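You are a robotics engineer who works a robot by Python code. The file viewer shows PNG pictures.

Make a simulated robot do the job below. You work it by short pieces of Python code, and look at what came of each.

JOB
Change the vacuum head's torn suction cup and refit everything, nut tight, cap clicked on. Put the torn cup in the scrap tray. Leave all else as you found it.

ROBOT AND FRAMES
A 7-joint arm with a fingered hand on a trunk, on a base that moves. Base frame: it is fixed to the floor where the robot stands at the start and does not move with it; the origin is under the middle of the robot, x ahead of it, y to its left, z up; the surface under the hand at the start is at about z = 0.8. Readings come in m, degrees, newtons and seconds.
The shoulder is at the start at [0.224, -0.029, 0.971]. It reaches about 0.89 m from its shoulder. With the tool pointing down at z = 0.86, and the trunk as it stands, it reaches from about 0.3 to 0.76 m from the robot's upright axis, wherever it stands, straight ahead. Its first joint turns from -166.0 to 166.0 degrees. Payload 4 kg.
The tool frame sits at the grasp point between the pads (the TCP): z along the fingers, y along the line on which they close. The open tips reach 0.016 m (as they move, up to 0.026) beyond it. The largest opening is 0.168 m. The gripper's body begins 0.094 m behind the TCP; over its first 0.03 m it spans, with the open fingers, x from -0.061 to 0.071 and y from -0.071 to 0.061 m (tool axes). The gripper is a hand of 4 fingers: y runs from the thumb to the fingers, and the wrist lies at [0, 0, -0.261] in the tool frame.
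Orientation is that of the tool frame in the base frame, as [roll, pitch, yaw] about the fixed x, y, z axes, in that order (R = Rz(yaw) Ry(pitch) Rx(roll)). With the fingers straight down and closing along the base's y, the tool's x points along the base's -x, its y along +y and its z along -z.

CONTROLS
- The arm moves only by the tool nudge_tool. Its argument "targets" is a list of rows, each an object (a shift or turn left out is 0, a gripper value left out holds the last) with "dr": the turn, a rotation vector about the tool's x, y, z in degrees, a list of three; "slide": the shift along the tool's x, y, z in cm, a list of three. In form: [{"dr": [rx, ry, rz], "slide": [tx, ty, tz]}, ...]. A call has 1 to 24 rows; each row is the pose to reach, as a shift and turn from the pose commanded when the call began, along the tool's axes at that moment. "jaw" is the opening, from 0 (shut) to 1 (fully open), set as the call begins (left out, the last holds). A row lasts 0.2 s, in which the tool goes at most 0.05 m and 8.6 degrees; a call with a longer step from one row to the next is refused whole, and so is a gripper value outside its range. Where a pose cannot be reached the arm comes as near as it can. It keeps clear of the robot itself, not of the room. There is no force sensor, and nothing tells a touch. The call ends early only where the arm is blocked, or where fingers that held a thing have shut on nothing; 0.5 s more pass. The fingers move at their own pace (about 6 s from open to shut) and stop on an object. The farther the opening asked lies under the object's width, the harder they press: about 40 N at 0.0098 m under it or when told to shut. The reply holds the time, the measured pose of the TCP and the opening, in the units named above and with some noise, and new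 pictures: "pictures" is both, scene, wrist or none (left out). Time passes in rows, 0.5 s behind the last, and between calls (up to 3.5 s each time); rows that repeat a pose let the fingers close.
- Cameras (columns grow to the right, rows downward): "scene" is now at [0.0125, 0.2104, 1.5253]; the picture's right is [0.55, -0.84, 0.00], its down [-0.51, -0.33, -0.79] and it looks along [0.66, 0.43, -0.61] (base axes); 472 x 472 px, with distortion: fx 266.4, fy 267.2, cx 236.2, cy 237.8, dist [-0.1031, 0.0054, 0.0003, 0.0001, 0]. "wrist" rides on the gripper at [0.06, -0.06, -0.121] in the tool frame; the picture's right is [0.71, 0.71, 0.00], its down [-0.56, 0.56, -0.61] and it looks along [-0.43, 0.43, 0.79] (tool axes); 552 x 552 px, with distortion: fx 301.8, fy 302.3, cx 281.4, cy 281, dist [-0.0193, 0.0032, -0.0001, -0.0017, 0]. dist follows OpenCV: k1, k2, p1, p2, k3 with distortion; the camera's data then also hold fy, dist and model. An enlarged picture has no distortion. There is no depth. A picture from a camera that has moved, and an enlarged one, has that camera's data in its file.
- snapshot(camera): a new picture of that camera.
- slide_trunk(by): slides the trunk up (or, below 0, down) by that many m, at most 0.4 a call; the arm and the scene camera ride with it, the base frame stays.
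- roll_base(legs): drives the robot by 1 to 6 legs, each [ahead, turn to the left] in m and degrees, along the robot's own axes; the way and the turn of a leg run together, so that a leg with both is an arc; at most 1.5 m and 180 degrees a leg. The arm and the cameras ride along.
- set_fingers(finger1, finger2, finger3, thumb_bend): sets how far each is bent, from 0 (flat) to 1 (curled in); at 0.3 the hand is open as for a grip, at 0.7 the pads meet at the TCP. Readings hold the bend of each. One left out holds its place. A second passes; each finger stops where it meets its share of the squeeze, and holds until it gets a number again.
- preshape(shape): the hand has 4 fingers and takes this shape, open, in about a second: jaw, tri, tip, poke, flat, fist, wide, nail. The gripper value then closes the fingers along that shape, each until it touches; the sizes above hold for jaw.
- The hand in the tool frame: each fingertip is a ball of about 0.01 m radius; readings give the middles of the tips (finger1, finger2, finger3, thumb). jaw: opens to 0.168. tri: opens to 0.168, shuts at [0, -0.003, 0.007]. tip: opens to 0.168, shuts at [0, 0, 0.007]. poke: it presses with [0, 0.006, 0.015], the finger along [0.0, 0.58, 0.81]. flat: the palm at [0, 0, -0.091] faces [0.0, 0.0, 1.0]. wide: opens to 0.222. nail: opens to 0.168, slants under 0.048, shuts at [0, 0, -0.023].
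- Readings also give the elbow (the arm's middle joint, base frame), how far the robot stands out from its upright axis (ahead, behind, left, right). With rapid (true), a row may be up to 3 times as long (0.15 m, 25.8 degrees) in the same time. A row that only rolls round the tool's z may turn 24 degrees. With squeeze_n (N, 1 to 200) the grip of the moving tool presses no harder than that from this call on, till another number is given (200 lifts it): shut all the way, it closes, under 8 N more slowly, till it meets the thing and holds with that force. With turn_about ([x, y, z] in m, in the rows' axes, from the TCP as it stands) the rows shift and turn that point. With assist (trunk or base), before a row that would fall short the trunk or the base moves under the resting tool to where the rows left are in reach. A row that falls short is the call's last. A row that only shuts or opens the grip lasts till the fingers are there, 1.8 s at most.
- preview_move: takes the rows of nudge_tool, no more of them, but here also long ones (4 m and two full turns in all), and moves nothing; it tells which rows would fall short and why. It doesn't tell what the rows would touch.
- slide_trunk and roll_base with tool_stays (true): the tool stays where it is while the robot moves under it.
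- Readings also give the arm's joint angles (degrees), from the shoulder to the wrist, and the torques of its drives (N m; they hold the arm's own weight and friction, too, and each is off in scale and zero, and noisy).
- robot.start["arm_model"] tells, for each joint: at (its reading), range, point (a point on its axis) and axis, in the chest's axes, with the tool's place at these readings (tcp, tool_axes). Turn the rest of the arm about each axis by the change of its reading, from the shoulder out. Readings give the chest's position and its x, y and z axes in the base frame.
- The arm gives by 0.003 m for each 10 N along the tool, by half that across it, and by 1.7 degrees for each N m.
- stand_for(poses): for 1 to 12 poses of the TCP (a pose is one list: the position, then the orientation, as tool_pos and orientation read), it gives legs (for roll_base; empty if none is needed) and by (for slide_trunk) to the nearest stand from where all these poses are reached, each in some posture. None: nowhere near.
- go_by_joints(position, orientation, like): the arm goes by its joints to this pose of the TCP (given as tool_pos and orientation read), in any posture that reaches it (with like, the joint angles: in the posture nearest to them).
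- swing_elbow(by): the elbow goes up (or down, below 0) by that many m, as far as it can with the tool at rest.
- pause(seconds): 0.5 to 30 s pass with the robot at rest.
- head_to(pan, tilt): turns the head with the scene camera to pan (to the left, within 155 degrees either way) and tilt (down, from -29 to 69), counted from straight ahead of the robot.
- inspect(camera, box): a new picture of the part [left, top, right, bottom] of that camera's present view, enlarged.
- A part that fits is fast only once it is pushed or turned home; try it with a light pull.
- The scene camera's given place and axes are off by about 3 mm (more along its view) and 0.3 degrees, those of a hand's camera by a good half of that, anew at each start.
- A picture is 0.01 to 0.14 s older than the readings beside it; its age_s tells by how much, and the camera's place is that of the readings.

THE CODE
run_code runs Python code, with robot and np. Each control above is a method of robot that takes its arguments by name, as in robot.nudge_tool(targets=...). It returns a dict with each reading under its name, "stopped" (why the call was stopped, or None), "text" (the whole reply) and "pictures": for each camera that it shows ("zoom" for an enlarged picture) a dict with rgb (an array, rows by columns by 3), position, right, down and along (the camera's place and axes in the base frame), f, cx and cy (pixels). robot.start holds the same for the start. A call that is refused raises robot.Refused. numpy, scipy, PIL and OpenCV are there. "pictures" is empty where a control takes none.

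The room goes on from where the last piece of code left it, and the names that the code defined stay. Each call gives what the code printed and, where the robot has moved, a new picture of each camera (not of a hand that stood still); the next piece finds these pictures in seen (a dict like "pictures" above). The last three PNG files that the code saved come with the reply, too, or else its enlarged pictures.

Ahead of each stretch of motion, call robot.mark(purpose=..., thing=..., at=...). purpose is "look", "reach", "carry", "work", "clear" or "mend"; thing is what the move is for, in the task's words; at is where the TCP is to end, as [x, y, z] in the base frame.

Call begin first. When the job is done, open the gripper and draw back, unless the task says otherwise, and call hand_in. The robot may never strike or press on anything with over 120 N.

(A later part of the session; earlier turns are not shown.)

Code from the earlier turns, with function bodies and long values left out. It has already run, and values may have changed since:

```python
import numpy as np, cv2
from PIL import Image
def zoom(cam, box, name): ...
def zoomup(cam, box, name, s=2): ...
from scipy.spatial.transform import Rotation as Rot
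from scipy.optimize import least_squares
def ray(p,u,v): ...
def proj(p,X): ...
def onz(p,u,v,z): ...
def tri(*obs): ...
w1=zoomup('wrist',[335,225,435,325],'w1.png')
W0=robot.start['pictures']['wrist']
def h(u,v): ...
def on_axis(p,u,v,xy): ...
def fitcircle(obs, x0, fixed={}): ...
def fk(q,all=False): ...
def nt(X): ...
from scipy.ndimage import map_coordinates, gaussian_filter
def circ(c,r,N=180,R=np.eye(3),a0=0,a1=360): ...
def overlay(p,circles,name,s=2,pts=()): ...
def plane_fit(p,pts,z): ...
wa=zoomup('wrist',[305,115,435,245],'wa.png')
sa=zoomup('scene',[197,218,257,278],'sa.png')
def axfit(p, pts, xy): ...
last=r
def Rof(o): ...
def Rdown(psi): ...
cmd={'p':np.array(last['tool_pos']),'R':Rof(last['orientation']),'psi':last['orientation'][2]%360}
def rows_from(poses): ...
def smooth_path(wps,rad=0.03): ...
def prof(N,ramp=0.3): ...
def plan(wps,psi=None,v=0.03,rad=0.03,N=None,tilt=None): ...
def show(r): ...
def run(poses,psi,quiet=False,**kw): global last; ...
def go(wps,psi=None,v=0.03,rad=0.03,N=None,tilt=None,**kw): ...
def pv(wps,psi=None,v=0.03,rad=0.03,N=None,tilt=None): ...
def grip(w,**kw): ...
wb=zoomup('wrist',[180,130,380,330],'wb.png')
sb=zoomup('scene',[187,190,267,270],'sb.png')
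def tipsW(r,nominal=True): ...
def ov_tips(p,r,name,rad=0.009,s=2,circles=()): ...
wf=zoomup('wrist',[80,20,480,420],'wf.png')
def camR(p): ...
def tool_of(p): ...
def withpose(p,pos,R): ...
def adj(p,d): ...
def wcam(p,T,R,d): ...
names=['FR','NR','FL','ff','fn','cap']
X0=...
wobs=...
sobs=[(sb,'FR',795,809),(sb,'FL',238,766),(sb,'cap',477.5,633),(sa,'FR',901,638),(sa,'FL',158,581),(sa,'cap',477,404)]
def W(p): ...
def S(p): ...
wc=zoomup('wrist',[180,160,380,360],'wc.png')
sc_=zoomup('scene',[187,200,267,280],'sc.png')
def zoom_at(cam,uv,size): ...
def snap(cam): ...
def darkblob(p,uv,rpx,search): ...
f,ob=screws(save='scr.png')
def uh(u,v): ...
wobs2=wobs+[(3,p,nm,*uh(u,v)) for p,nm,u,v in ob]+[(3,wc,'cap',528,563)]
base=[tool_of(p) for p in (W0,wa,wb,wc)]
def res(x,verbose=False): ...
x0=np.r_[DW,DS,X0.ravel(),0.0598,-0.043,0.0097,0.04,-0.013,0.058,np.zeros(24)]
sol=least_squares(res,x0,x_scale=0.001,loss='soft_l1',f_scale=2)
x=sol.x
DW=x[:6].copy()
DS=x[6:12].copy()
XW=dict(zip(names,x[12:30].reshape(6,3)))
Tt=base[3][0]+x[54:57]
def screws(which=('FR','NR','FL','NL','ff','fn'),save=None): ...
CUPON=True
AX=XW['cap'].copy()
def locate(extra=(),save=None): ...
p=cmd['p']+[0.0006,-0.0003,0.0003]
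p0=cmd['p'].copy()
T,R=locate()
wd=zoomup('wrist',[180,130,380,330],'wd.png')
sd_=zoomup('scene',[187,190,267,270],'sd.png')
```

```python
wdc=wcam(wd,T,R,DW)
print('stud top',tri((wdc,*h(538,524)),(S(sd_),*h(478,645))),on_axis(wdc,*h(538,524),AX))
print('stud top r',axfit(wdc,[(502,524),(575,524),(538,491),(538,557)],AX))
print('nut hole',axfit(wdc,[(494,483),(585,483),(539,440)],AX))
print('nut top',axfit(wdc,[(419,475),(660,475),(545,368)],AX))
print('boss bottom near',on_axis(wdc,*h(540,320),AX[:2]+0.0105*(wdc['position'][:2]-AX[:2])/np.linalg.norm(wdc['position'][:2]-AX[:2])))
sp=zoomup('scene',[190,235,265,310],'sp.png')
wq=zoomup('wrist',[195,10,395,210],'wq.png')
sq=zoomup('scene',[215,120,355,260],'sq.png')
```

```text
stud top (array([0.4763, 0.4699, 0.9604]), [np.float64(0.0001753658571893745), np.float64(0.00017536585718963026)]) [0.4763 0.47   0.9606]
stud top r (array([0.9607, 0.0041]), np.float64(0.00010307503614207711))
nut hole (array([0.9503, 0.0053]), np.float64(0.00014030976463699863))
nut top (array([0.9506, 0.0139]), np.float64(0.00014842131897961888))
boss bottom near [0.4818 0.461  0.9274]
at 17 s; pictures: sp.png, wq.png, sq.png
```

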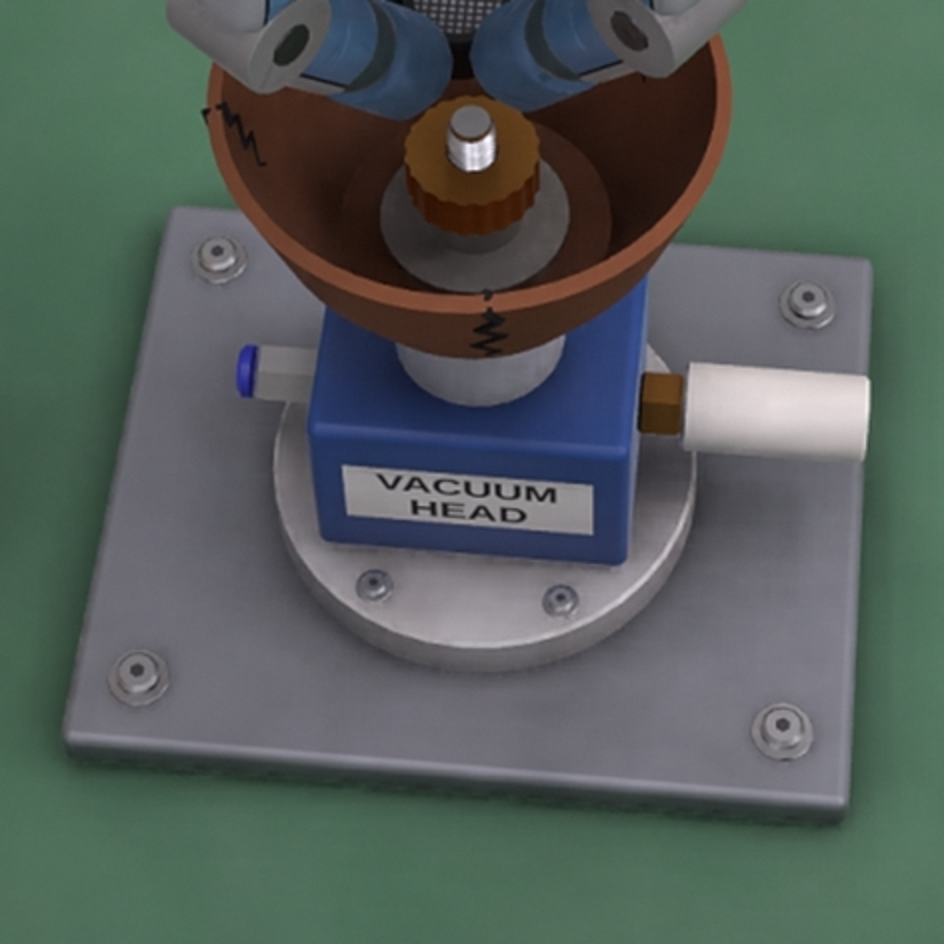

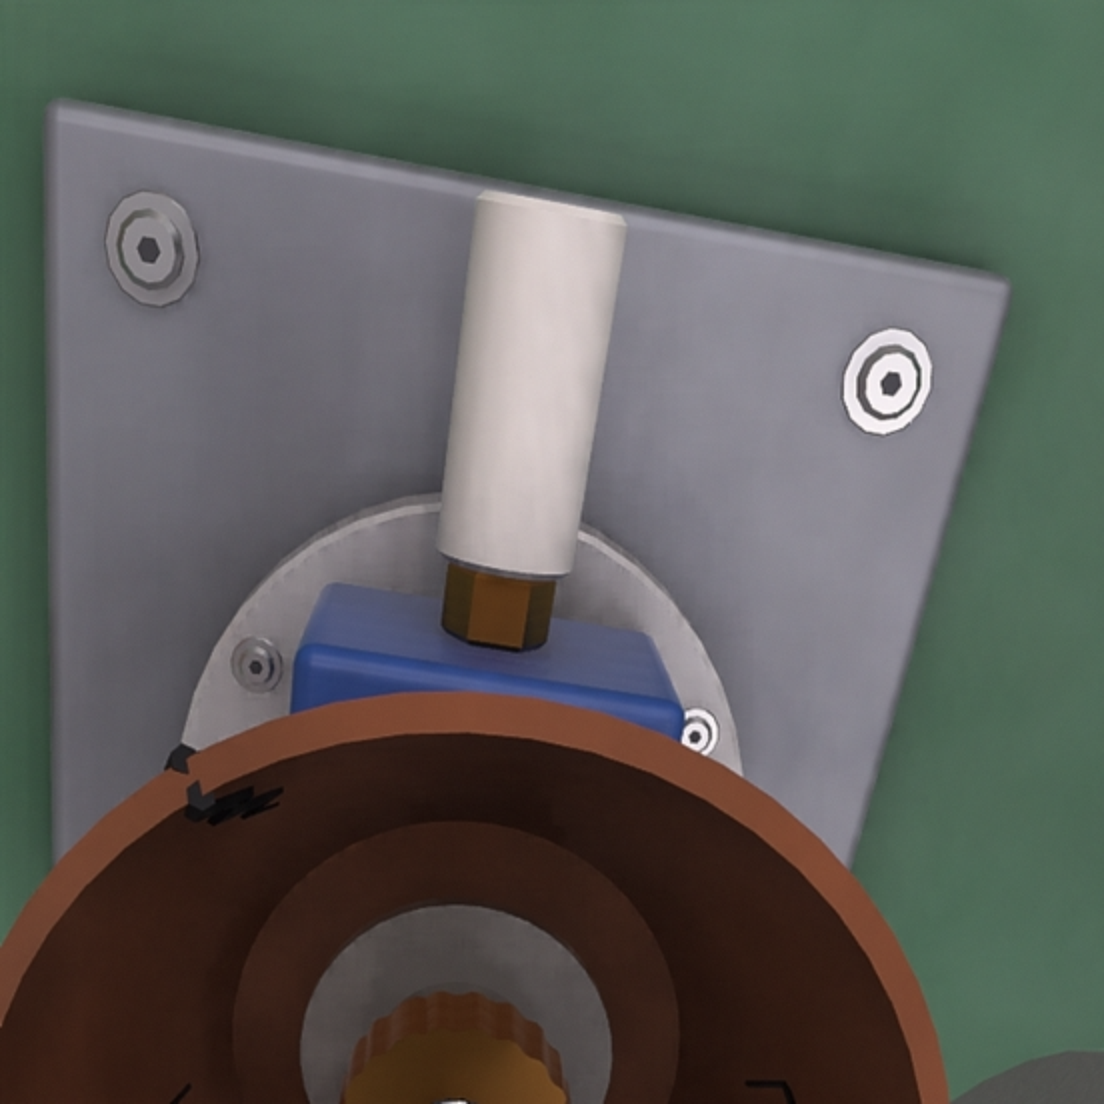

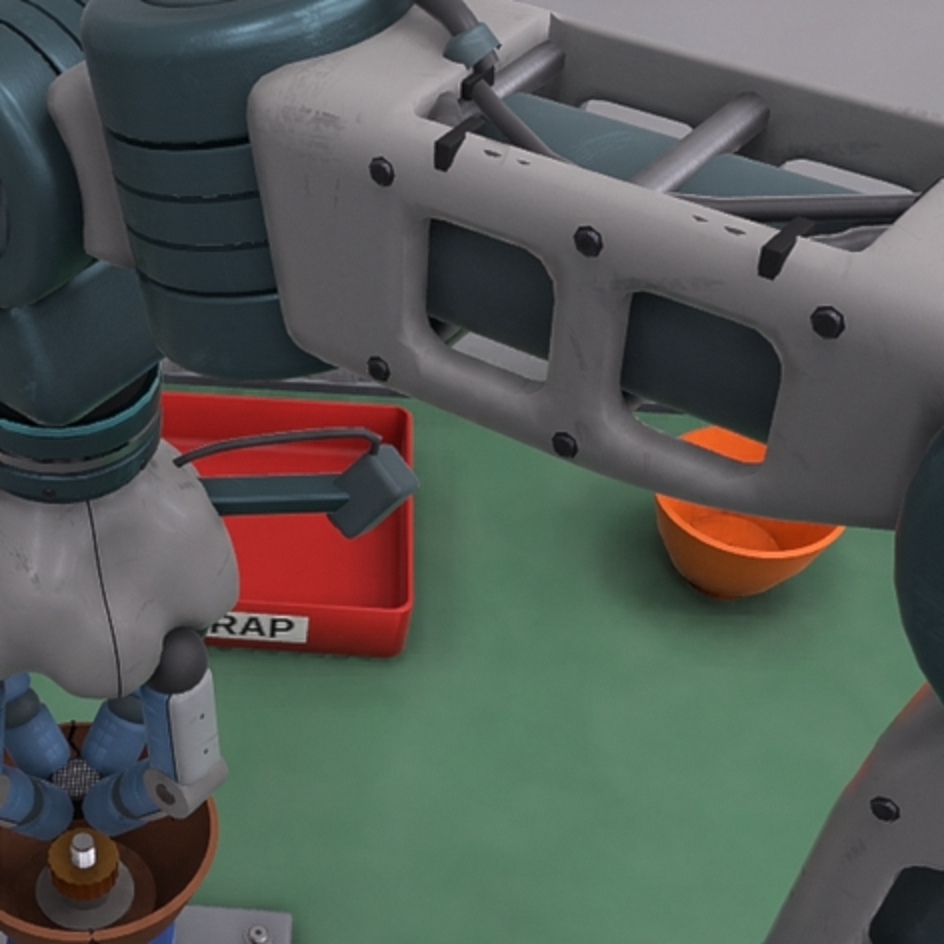

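```python
wqc=wcam(wq,T,R,DW)
n=(XW['FR']-XW['NR']);n[2]=0;n/=np.linalg.norm(n);t=np.array([-n[1],n[0],0]);print(np.degrees(np.arctan2(n[1],n[0])))
def xy(a,b,z): return n*a+t*b+np.array([0,0,z])
print('AX',nt(AX))
e=[nt(onz(wqc,*h(*q),0.811)) for q in [(1011,288),(850,865)]];print(e,[nt(onz(wqc,*h(*q),0.811)) for q in [(45,120),(52,860)]])
for q in [(450,768),(450,789),(830,822),(80,757)]:
    o,d=ray(S(sp),*h(*q));k=(e[0][0]-o@n)/(d@n);print(q,nt(o+k*d))
print([ (nm,uh(*proj(S(sp),XW[nm])[0])) for nm in ('FR','NR','FL','NL','fn')])
print(on_axis(S(sp),*h(782,732),XW['NR']))
for q in [(620,83),(138,765)]:
    o,d=ray(W(w1),*h(*q));tt=nt(onz(wqc,*h(300,143),0.802))[1];k=(tt-o@t)/(d@t);print(q,nt(o+k*d))
XW['fn2']=2*np.r_[AX[:2],XW['ff'][2]]-XW['ff'];XW['ff2']=2*np.r_[AX[:2],XW['ff'][2]]-XW['fn']
print(uh(*proj(S(sp),XW['fn2'])[0]))
SPC=xy(0.78,-0.02,0.8);SPN=xy(0.78,0.06,0.8);SPW=xy(0.78,0.145,0.8)
pv([cmd['p']+[0,0,0.012],SPC+[0,0,0.16],SPC+[0,0,0.024]],121.6,rad=[0.012,0.12],v=0.04)
```

```text
23.165592953497736
AX [0.6229 0.2447 0.9644]
[array([0.5487, 0.1565, 0.811 ]), array([0.5484, 0.2453, 0.811 ])] [array([0.6973, 0.158 , 0.811 ]), array([0.6977, 0.2662, 0.811 ])]
(450, 768) [0.5487 0.245  0.8149]
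(450, 789) [0.5487 0.2453 0.8039]
(830, 822) [0.5487 0.1588 0.8037]
(80, 757) [0.5487 0.3306 0.8041]
[('FR', (np.float64(808.4604511566235), np.float64(296.1626402979304))), ('NR', (np.float64(782.8704685776067), np.float64(725.0499860080397))), ('FL', (np.float64(217.0605309680172), np.float64(250.7278580704944))), ('NL', (np.float64(136.68819856830015), np.float64(670.7049577339145))), ('fn', (np.float64(563.4156627184346), np.float64(592.8194806773528)))]
[0.452  0.3795 0.8138]
(620, 83) [0.5465 0.155  0.8042]
(138, 765) [0.6937 0.155  0.8042]
(np.float64(372.3487882023468), np.float64(575.6572596233307))
20 every row is in reach
fingertips at the last pose, as now bent (base frame): [[0.717, 0.304, 0.818], [0.74, 0.299, 0.817], [0.734, 0.276, 0.818], [0.712, 0.282, 0.818]]
at 17 s; pictures: scene, wrist
```

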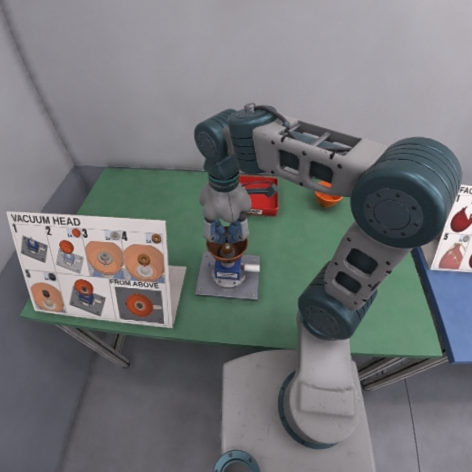

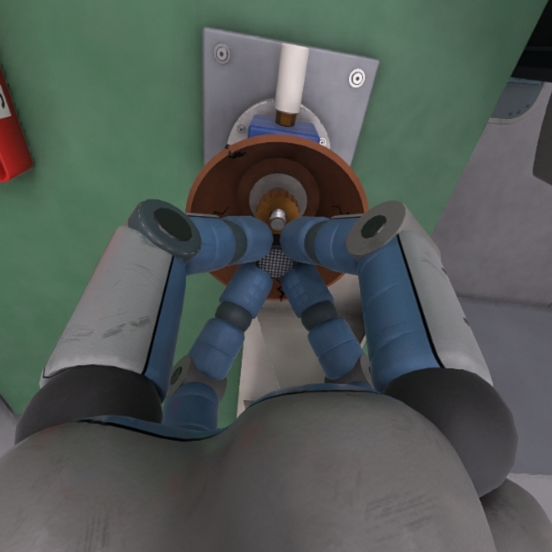

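```python
ZT=0.803
robot.mark(purpose="carry",thing="cap",at=list(SPC+[0,0,0.019]))
r=go([cmd['p']+[0,0,0.012],SPC+[0,0,0.18],SPC+[0,0,0.024]],121.6,rad=[0.012,0.13],v=0.04)
print(tool_of(snap('wrist'))[0])
r=go([SPC+[0,0,0.019]],N=2)
print(tool_of(snap('wrist'))[0])
wd=zoomup('wrist',[180,130,380,330],'wd.png')
def szoom(X,size,name):
    uv=proj(S(snap('scene')),X)[0];p=zoom_at('scene',uv,size)
    Image.fromarray(p['rgb']).resize((944,944),Image.BICUBIC).save(name);return p
sd_=szoom(cmd['p'],70,'sd.png')
```

```text
t 21.4 stopped None pos [0.7266, 0.2891, 0.8243] ori [179.8, 0.2, 121.7] cmd [0.725  0.2885 0.824 ] 121.6 w 0.0168
  tips [[0.0162, 0.0004, 0.0059], [-0.0004, 0.0173, 0.0065], [-0.0165, 0.0, 0.0066], [0.0006, -0.0159, 0.0063]] bend [0.67, 0.67, 0.66, 0.66]
  q [22.2, -17.6, 20.5, 120.2, 0.2, 39.0, -8.0] tau [0.51, -0.46, -13.12, -4.32, -0.07, 0.05, -0.03] chest [0.2002, 0.1084, 1.0496]
[0.7257 0.2892 0.8234]
t 22.3 stopped None pos [0.7243, 0.2902, 0.8195] ori [179.8, 0.2, 121.8] cmd [0.725  0.2885 0.819 ] 121.6 w 0.0168
  tips [[0.0162, 0.0004, 0.0059], [-0.0004, 0.0173, 0.0065], [-0.0165, 0.0, 0.0066], [0.0006, -0.0159, 0.0063]] bend [0.67, 0.67, 0.66, 0.66]
  q [22.2, -17.7, 21.1, 120.6, 0.2, 38.0, -8.0] tau [0.45, -0.05, -12.9, -4.05, 0.0, 0.04, 0.02] chest [0.2002, 0.1084, 1.0496]
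[0.7242 0.29   0.8195]
at 22 s; pictures: scene, wrist, wd.png, sd.png
```

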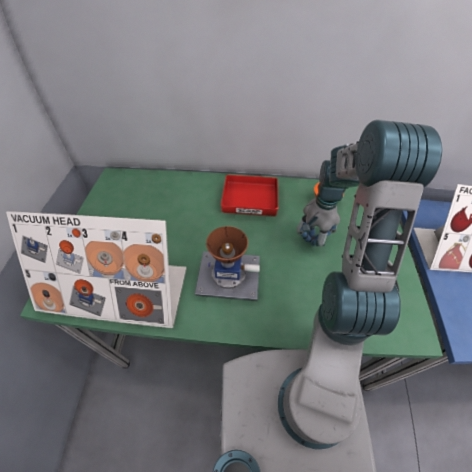

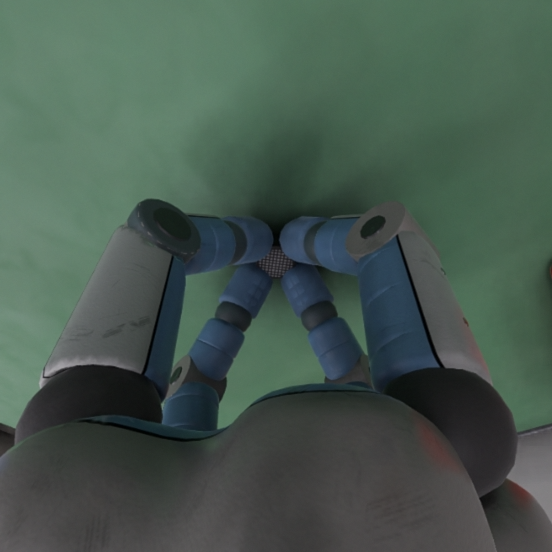

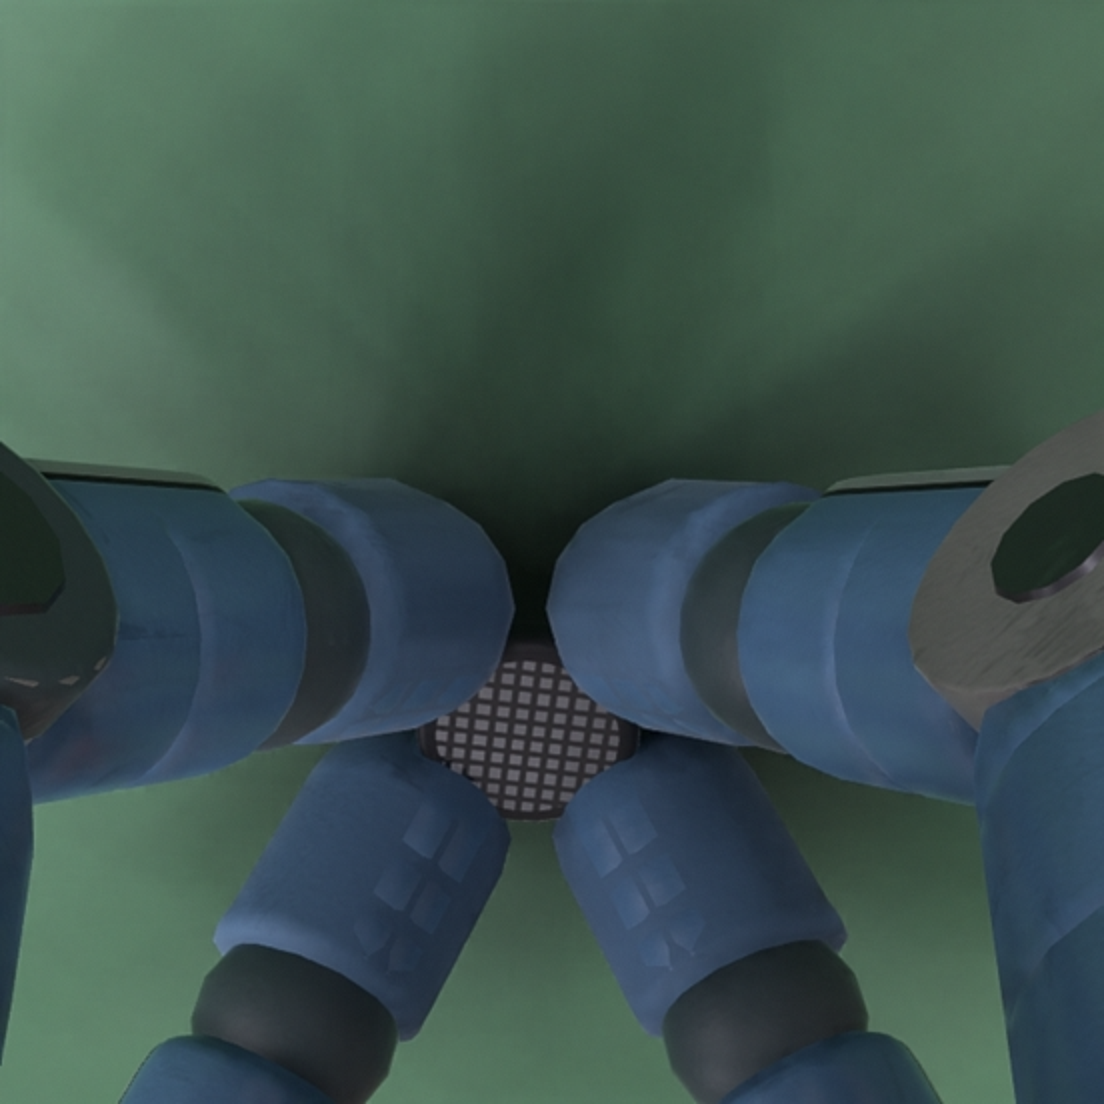

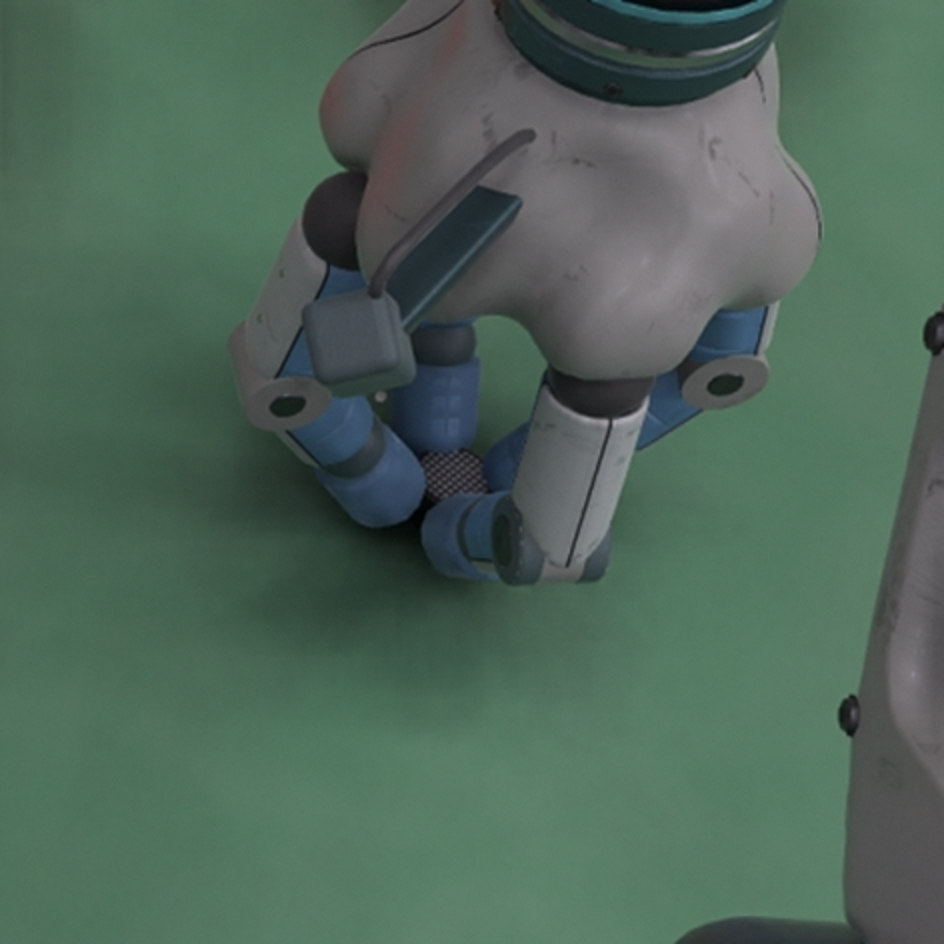

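```python
robot.mark(purpose="clear",thing="cap",at=list(cmd['p']))
wd0=wd
r=grip(0.032)
wd=zoomup('wrist',[180,130,380,330],'wd.png')
capSetCmd=cmd['p'].copy();capSetPsi=cmd['psi']
def TF(p): return wcam(p,np.zeros(3),np.eye(3),DW)   # camera in the tool frame
print(on_axis(TF(wd0),*h(528,738),[0,0]))
```

```text
t 23.3 stopped None pos [0.7243, 0.2902, 0.8196] ori [179.8, 0.2, 121.8] cmd [0.725  0.2885 0.819 ] 121.6 w 0.0331
  tips [[0.0248, 0.0001, 0.0059], [-0.0005, 0.0263, 0.0058], [-0.0266, 0.0006, 0.007], [-0.0004, -0.0249, 0.0067]] bend [0.63, 0.62, 0.62, 0.62]
  q [22.2, -17.7, 21.1, 120.6, 0.2, 38.0, -8.0] tau [0.37, -0.3, -12.8, -4.22, -0.03, 0.02, 0.02] chest [0.2002, 0.1084, 1.0496]
[-0.0003 -0.0003  0.002 ]
at 23 s; pictures: scene, wrist, wd.png
```

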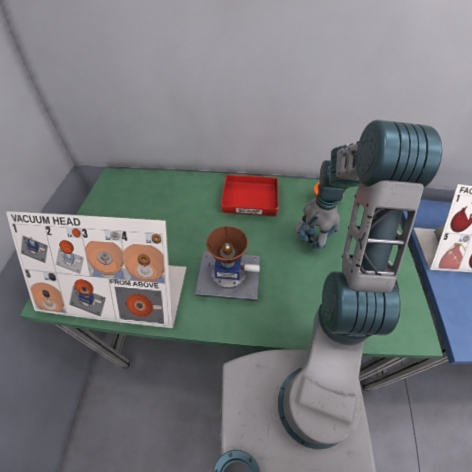

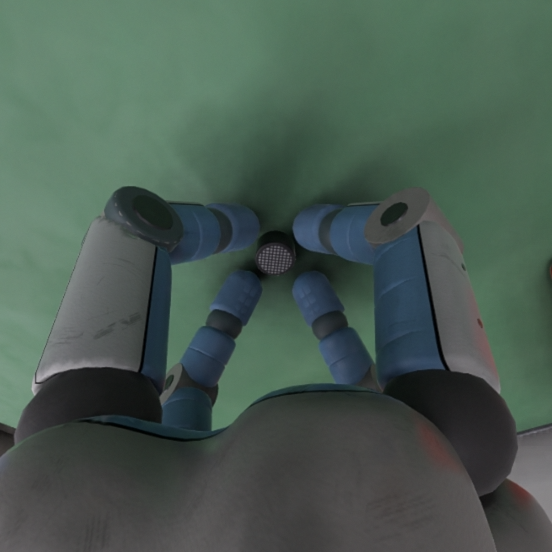

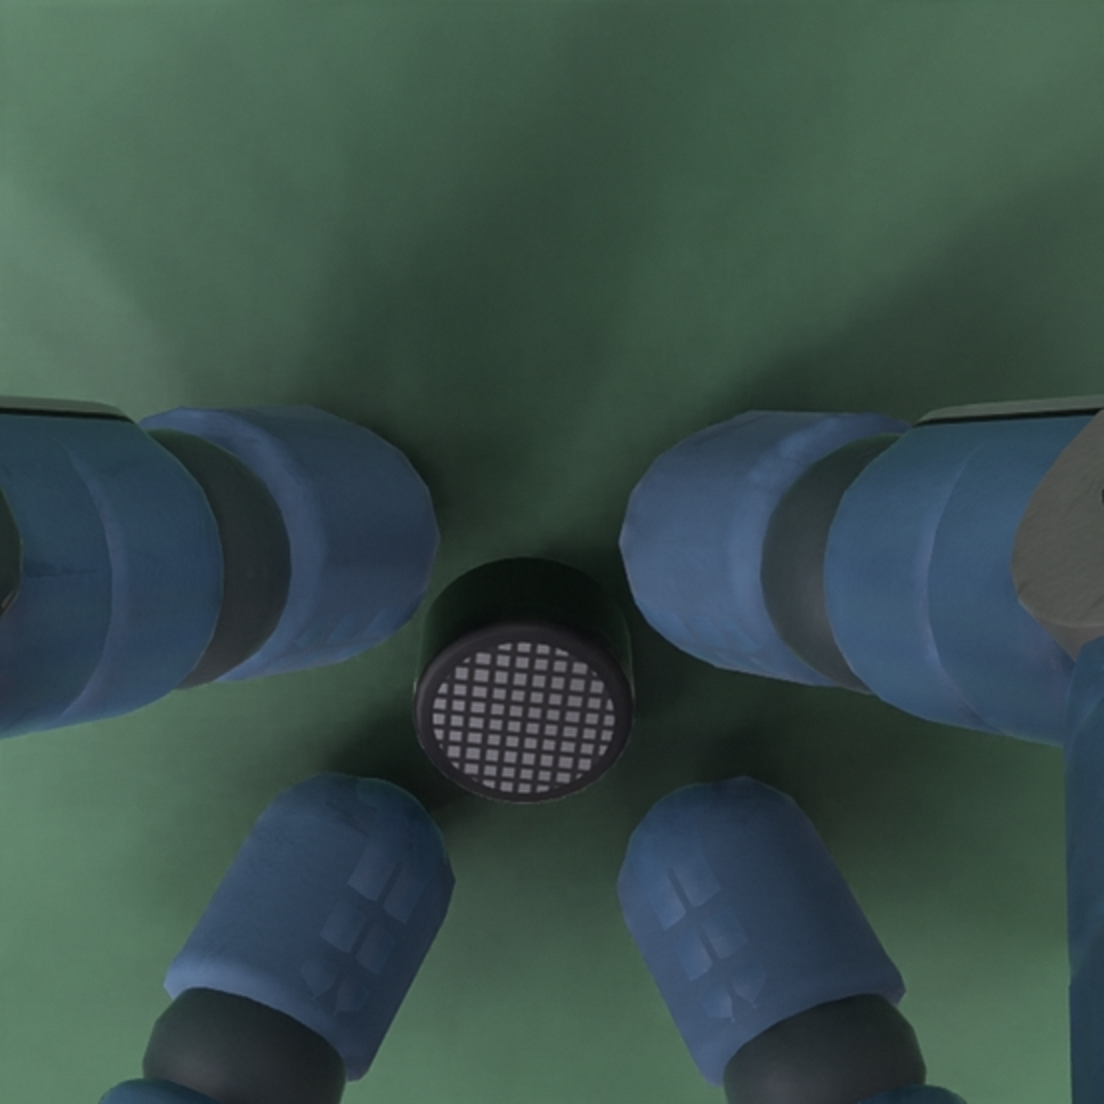

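```python
print('cap in tool',on_axis(TF(wd),*h(524,718),[0,0]))
robot.mark(purpose="reach",thing="nut",at=[AX[0],AX[1],0.956])
A=lambda z: np.array([AX[0],AX[1],z])
OFF=np.array([0.0003,-0.0013,0.0003])
poses,psi=plan([SPC+[0,0,0.19],A(1.025)+OFF,A(0.978)+OFF],8.0,rad=[0.13,0.035],v=0.04)
print(robot.preview_move(targets=rows_from(poses))['text'])
r=run(poses,psi)
T,R=locate(save='scr.png')
wd=zoomup('wrist',[180,130,380,330],'wd.png')
```

```text
cap in tool [-0.0006 -0.0006  0.0053]
every row is in reach
fingertips at the last pose, as now bent (base frame): [[0.502, 0.473, 0.972], [0.481, 0.444, 0.972], [0.451, 0.466, 0.971], [0.473, 0.495, 0.971]]
t 27.1 stopped None pos [0.4771, 0.4694, 0.9769] ori [179.8, -0.1, 7.8] cmd [0.4767 0.4687 0.9783] 8.0 w 0.0328
  tips [[0.0248, 0.0001, 0.0059], [-0.0005, 0.0263, 0.0058], [-0.0266, 0.0006, 0.007], [-0.0004, -0.0249, 0.0067]] bend [0.63, 0.62, 0.62, 0.62]
  q [-27.8, -0.1, -17.1, 129.0, 0.3, 68.3, 138.1] tau [0.13, -0.44, -5.64, -5.61, 0.08, -0.03, -0.01] chest [0.2001, 0.1084, 1.0498]
located by ['FR', 'FL', 'NL', 'ff'] T-AX mm [ 0.0516  0.8863 13.9137] T-cmd [-0.2484  2.1863 -0.0248] T-read [-0.673   1.5209  1.3752] tiltz [-0.0402 -0.2378] res [-1.9 -1.8 -0.  -0.4 -0.6 -0.3  4.1 13.9]
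at 27 s; pictures: scene, wrist, scr.png, wd.png
```

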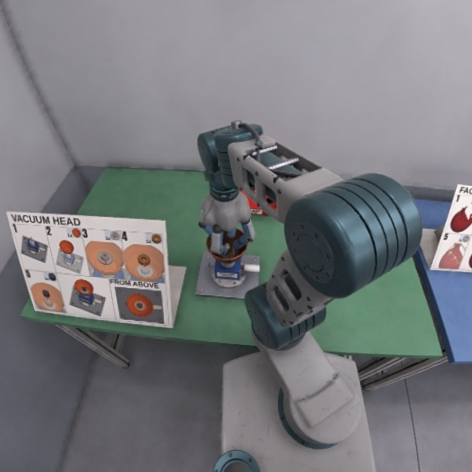

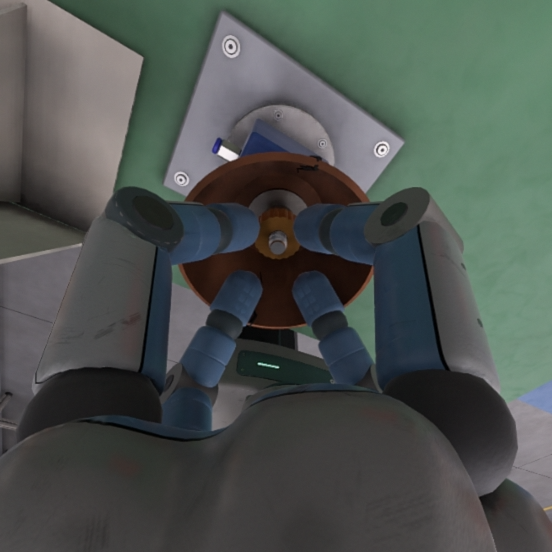

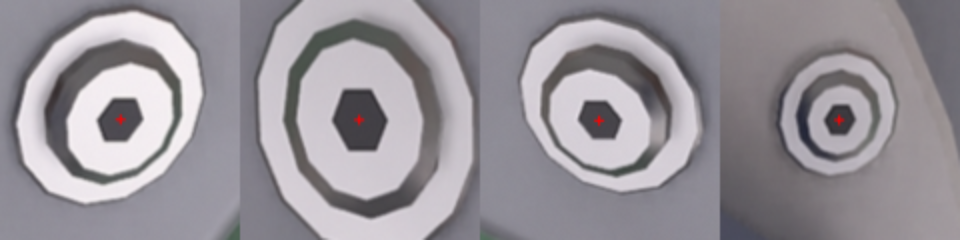

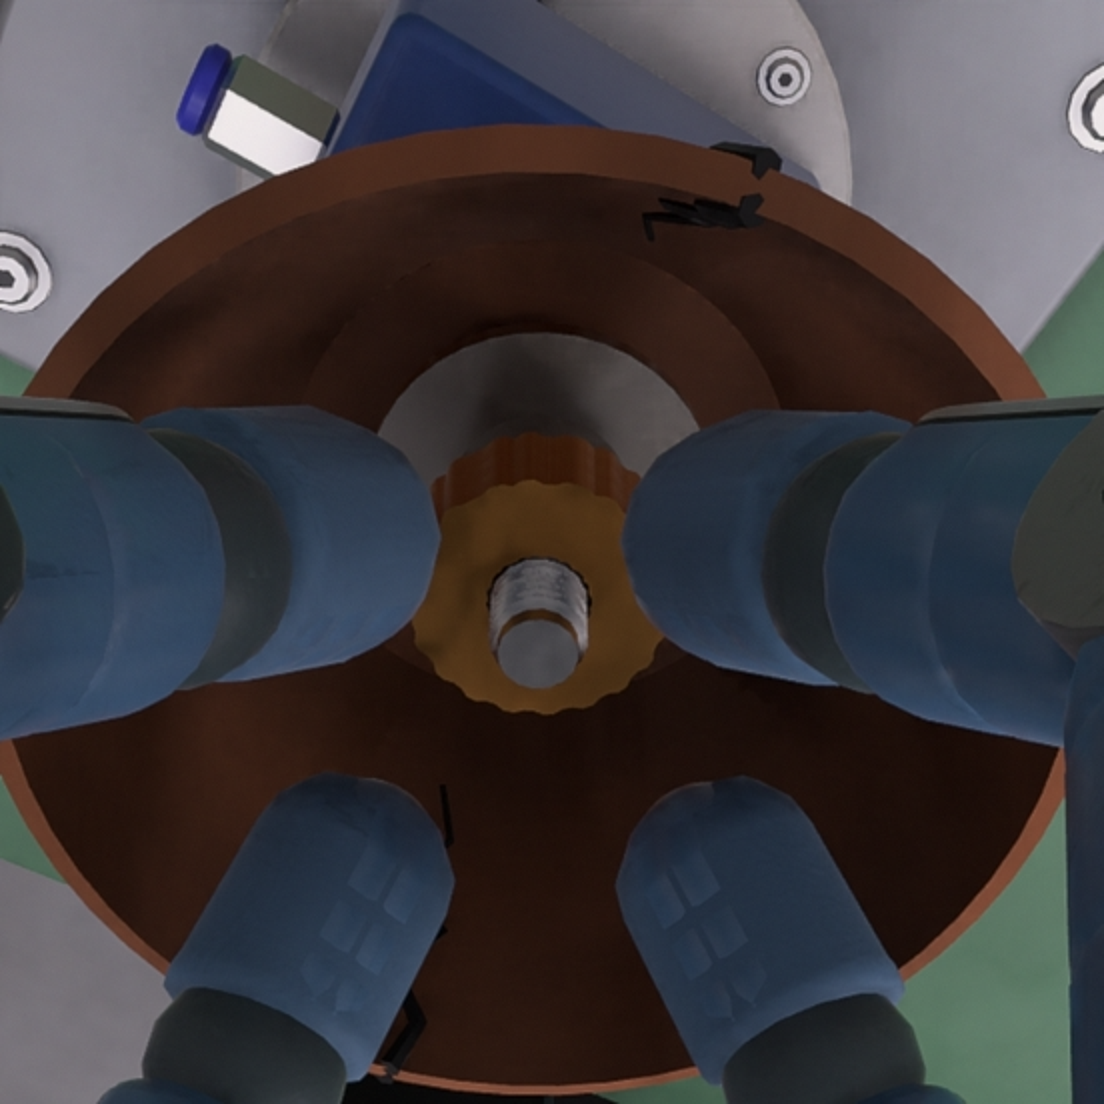

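```python
f,ob=screws()
names=['FR','NR','FL','NL','ff','fn','cap','stud']
XW['stud']=A(0.9605)
base=[tool_of(p) for p in (W0,wa,wb,wc,wq,wd)]
wobs3=wobs2+[(4,wq,'FR',148.5,250),(4,wq,'NR',891,384),(4,wq,'ff',256,667),(4,wq,'fn',695,737),(4,wdc,'stud',538,524)]+[(5,p,nm,*uh(u,v)) for p,nm,u,v in ob]+[(5,wd,'stud',537,654)]
sobs=[(sb,'FR',795,809),(sb,'FL',238,766),(sb,'cap',477.5,633),(sa,'FR',901,638),(sa,'FL',158,581),(sa,'cap',477,404)]
for nm,q in dict(FR=(809,297),FL=(217,250),NR=(783,724),NL=(137,670),fn=(561,597)).items():
    b=darkblob(sp,h(*q),3.2 if nm.isupper() else 2.2,3);print(nm,b and uh(*b[:2]));sobs.append((sp,nm,*(uh(*b[:2]) if b else q)))
def res(x,verbose=False):
    dw=x[:6];ds=x[6:12];X=dict(zip(names,x[12:36].reshape(8,3)));kr,kz,kw,br,bz,kr2=x[36:42];dp=x[42:].reshape(-1,6)
    out=[dw[:3]/0.002,dw[3:]/np.radians(0.2),ds[:3]/[0.003,0.003,0.005],ds[3:]/np.radians(0.3),(dp[:,:3]/0.0007).ravel(),(dp[:,3:]/np.radians(0.08)).ravel(),
         np.array([X['FL'][2]-X['FR'][2],X['NR'][2]-X['FR'][2],X['ff'][2]-X['fn'][2]])/0.00005, ((X['FL']+X['NR'])/2-X['stud'])[:2]/0.0001,[(X['FL']-X['FR'])@(X['NR']-X['FR'])/0.15/0.00005],
         (X['FL']+X['NR']-X['FR']-X['NL'])/0.00005,(X['cap']-X['stud'])[:2]/0.0001]
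    TR=[(T+d[:3],Rot.from_rotvec(d[3:]).as_matrix()@R) for (T,R),d in zip(base,dp)]
    o=[]
    for i,p,nm,u,v in wobs3: o.append((proj(wcam(p,*TR[i],dw),X[nm])[0]-h(u,v))/0.4)
    for p,nm,u,v in sobs: o.append((proj(adj(p,ds),X[nm])[0]-h(u,v))/0.5)
    T,R=TR[2]
    for p,P,u,v,sg in [(wf,[kr,-kw,kz],872,533,1),(wf,[-kr,-kw,kz],244,997,1),(wf,[kw,-kr,kz],193,528,6),(wb,[-br,0,bz],234,1075,[1,6]),(wb,[0,br,bz],833,1075,[1,6]),
        (wb,[0.0268,0,0.0068],755,515,[3,6]),(wb,[0,-0.0268,0.0068],312,515,[3,6]),(wb,[0,0.0268,0.0068],727,868,[3,8]),(wb,[-0.0268,0,0.0068],342,868,[3,8])]:
        o.append((proj(wcam(p,T,R,dw),T+R@np.array(P))[0]-h(u,v))/np.array(sg))
    for P,u,v,sg in [([kr,kw,kz],668,552,0.7),([kw,kr,kz],285,570,0.7),([0.0268,0,0.0068],572,596,[1.5,3]),([0,0.0268,0.0068],387,603,[1.5,3]),([-0.0268,0,0.0068],383,457,[1.5,4]),([0,-0.0268,0.0068],564,450,[1.5,4])]:
        o.append((proj(adj(sb,ds),T+R@np.array(P))[0]-h(u,v))/np.array(sg))
    T,R=TR[3]
    for P,u,v,sg in [([kr2,kw,kz+0.0003],648,569,0.7),([kw,kr2,kz+0.0003],299,585,0.7)]:
        o.append((proj(adj(sc_,ds),T+R@np.array(P))[0]-h(u,v))/np.array(sg))
    if verbose: print(np.round(np.array(o).T,1))
    return np.concatenate(out+o)
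def bundle():
    global DW,DS,XW,AX,TRs
    x0=np.r_[DW,DS,np.ravel([XW[k] for k in names]),0.0598,-0.043,0.0097,0.04,-0.013,0.058,np.zeros(6*len(base))]
    sol=least_squares(res,x0,x_scale=0.001,loss='soft_l1',f_scale=2);x=sol.x;res(x,True)
    sd=np.sqrt(np.diag(np.linalg.inv(sol.jac.T@sol.jac)))
    DW=x[:6].copy();DS=x[6:12].copy();XW=dict(zip(names,x[12:36].reshape(8,3)));AX=XW['stud'].copy()
    print('dw',DW[:3],np.degrees(DW[3:]),sd[:3]);print('ds',DS[:3],np.degrees(DS[3:]));print(XW);print(x[36:42]);dp=x[42:].reshape(-1,6);print(dp)
    TRs=[(T+d[:3],Rot.from_rotvec(d[3:]).as_matrix()@R) for (T,R),d in zip(base,dp)]
    for T,R in TRs[2:]: print((T-AX)*1000)
bundle()
T,R=locate(extra=[(wd,AX,537,654)])
wdc2=wcam(wd,T,R,DW)
print('nut top',axfit(wdc2,[(412,625),(665,625),(535,480),(545,715)],AX),'rim in',axfit(wdc2,[(540,172),(70,398),(1005,398),(300,225)],AX),'rim out',axfit(wdc2,[(540,123),(22,398),(1050,398),(540,1096)],AX))
```

```text
FR (np.float64(807.8877871588453), np.float64(296.42381700373056))
FL (np.float64(216.9504286656408), np.float64(250.65124203121567))
NR (np.float64(782.3579420637943), np.float64(724.2874110307256))
NL (np.float64(136.60348500989193), np.float64(669.7025566884796))
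fn (np.float64(560.2466216216216), np.float64(597.0855152027027))
[[ 0.3 -0.3  0.3 -0.6  0.3  0.6 -0.3 -0.   0.3  0.8  0.6 -1.8  0.5  0.4 -0.6  0.1  0.1 -0.1 -0.1  0.6 -0.3  0.2  0.1 -0.3 -0.2  0.2 -0.4 -0.1 -1.5  0.   0.5
  -0.9  0.3  0.1  0.1  0.2  0.2 -0.9  0.8  0.   0.1  0.1 -0.9  0.5 -0.8  1.1  0.2  0.3 -0.2 -0.3  0.2 -0.4  1.1  0.4]
 [-0.1  0.2 -0.3  0.2  0.1 -0.1  0.2 -0.1  0.7  0.1 -0.3 -0.  -0.2  0.  -0.1 -0.1  0.  -0.1  0.3 -0.2 -0.  -0.3  0.1 -0.1  0.3  0.   0.1  0.1  0.   0.3 -0.
  -0.6 -0.2 -0.1  0.   0.1  0.4 -0.5  2.   0.3 -0.   0.   0.9  0.9 -0.3 -0.3  1.7 -0.3 -0.7 -0.7 -0.1 -0.1  0.  -0.8]]
dw [ 0.0022  0.0003 -0.0032] [-0.1204  0.036  -0.0669] [0.0002 0.0005 0.0009]
ds [-0.0013 -0.0011 -0.0026] [-0.2868  0.0164 -0.0324]
{'FR': array([0.559 , 0.4249, 0.8173]), 'NR': array([0.4524, 0.3792, 0.8173]), 'FL': array([0.5007, 0.561 , 0.8173]), 'NL': array([0.394 , 0.5153, 0.8173]), 'ff': array([0.5192, 0.4649, 0.8298]), 'fn': array([0.4507, 0.4356, 0.8298]), 'cap': array([0.4765, 0.47  , 0.9644]), 'stud': array([0.4765, 0.47  , 0.9604])}
[ 0.0602 -0.0438  0.01    0.0404 -0.0135  0.0582]
[[ 0.0008  0.0004  0.0002  0.0007 -0.001  -0.0004]
 [ 0.0002  0.0002 -0.0003 -0.0001  0.0007 -0.    ]
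 [-0.0014 -0.0006 -0.0006 -0.0002  0.0006 -0.0002]
 [ 0.0003 -0.0003  0.     -0.0014 -0.0023 -0.0008]
 [-0.0002  0.0003  0.0002 -0.0003  0.001   0.0003]
 [-0.0001 -0.      0.0004  0.0006  0.0007  0.    ]]
[ 3.3028  0.7839 44.9223]
[-0.6883  0.2095  6.2708]
[-0.1636  0.3435 42.8261]
[ 0.2498  0.7089 17.291 ]
located by ['FR', 'FL', 'NL', 'ff'] T-AX mm [ 0.2282  0.7322 17.3042] T-cmd [ 0.0653  2.0328 -0.5589] T-read [-0.3593  1.3675  0.8411] tiltz [-0.0397 -0.2728] res [-0.  -0.3  0.   0.1 -0.3 -0.1 -0.   0.3  0.4 -0. ]
nut top (array([0.9505, 0.0138]), np.float64(0.00022620244329724)) rim in (array([0.9733, 0.0499]), np.float64(0.00030505746745507895)) rim out (array([0.9706, 0.0529]), np.float64(0.00012197371832334076))
at 27 s; pictures: 106_zoom.png, 107_zoom.png, 108_zoom.png
```

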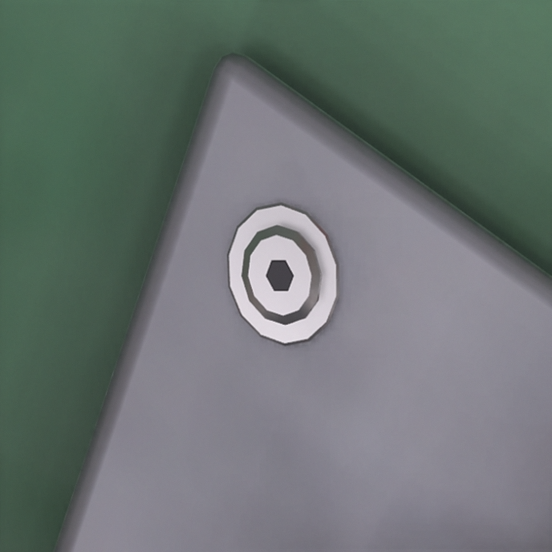

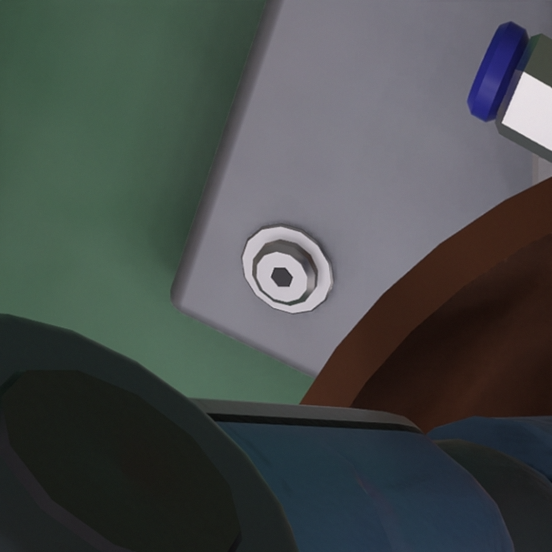

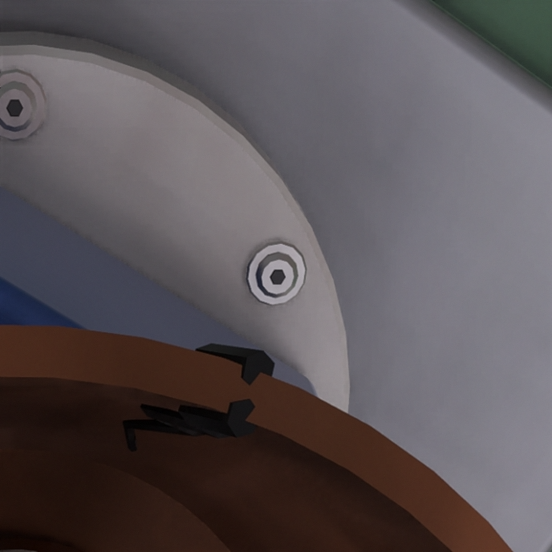

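```python
robot.mark(purpose="reach",thing="nut",at=[AX[0],AX[1],0.9555])
tau_free=np.array(last['joint torques'])
tgt=cmd['p']+(A(0.9557)-T)
r=go([[tgt[0],tgt[1],cmd['p'][2]-0.008],tgt],-13.4,N=7,jaw=0.0288/0.168)
T,R=locate()
wd=zoomup('wrist',[150,130,410,390],'wd.png')
sd_=szoom(AX,70,'sd.png')
```

```text
t 29.0 stopped None pos [0.4766, 0.4698, 0.9586] ori [180.0, -0.1, -13.3] cmd [0.4764 0.468  0.9563] -13.4 w 0.0285
  tips [[0.0229, -0.0004, 0.0058], [-0.0005, 0.0232, 0.0062], [-0.0238, 0.0004, 0.0064], [0.0006, -0.0236, 0.0074]] bend [0.64, 0.64, 0.64, 0.63]
  q [-31.4, 6.2, -15.9, 132.0, 0.1, 63.8, 156.8] tau [-0.53, -0.49, -4.14, -4.16, 0.0, -0.25, 0.15] chest [0.2, 0.1082, 1.0499]
located by ['FR', 'FL', 'ff'] T-AX mm [ 0.1205  0.1476 -1.9268] T-cmd [0.1858 2.1804 2.2513] T-read [ 0.0331  0.3828 -0.0899] tiltz [-0.0901 -0.1309] res [-0.5  0.1 -0.1 -0.8  0.6  0.8]
at 29 s; pictures: scene, wrist, wd.png, sd.png
```

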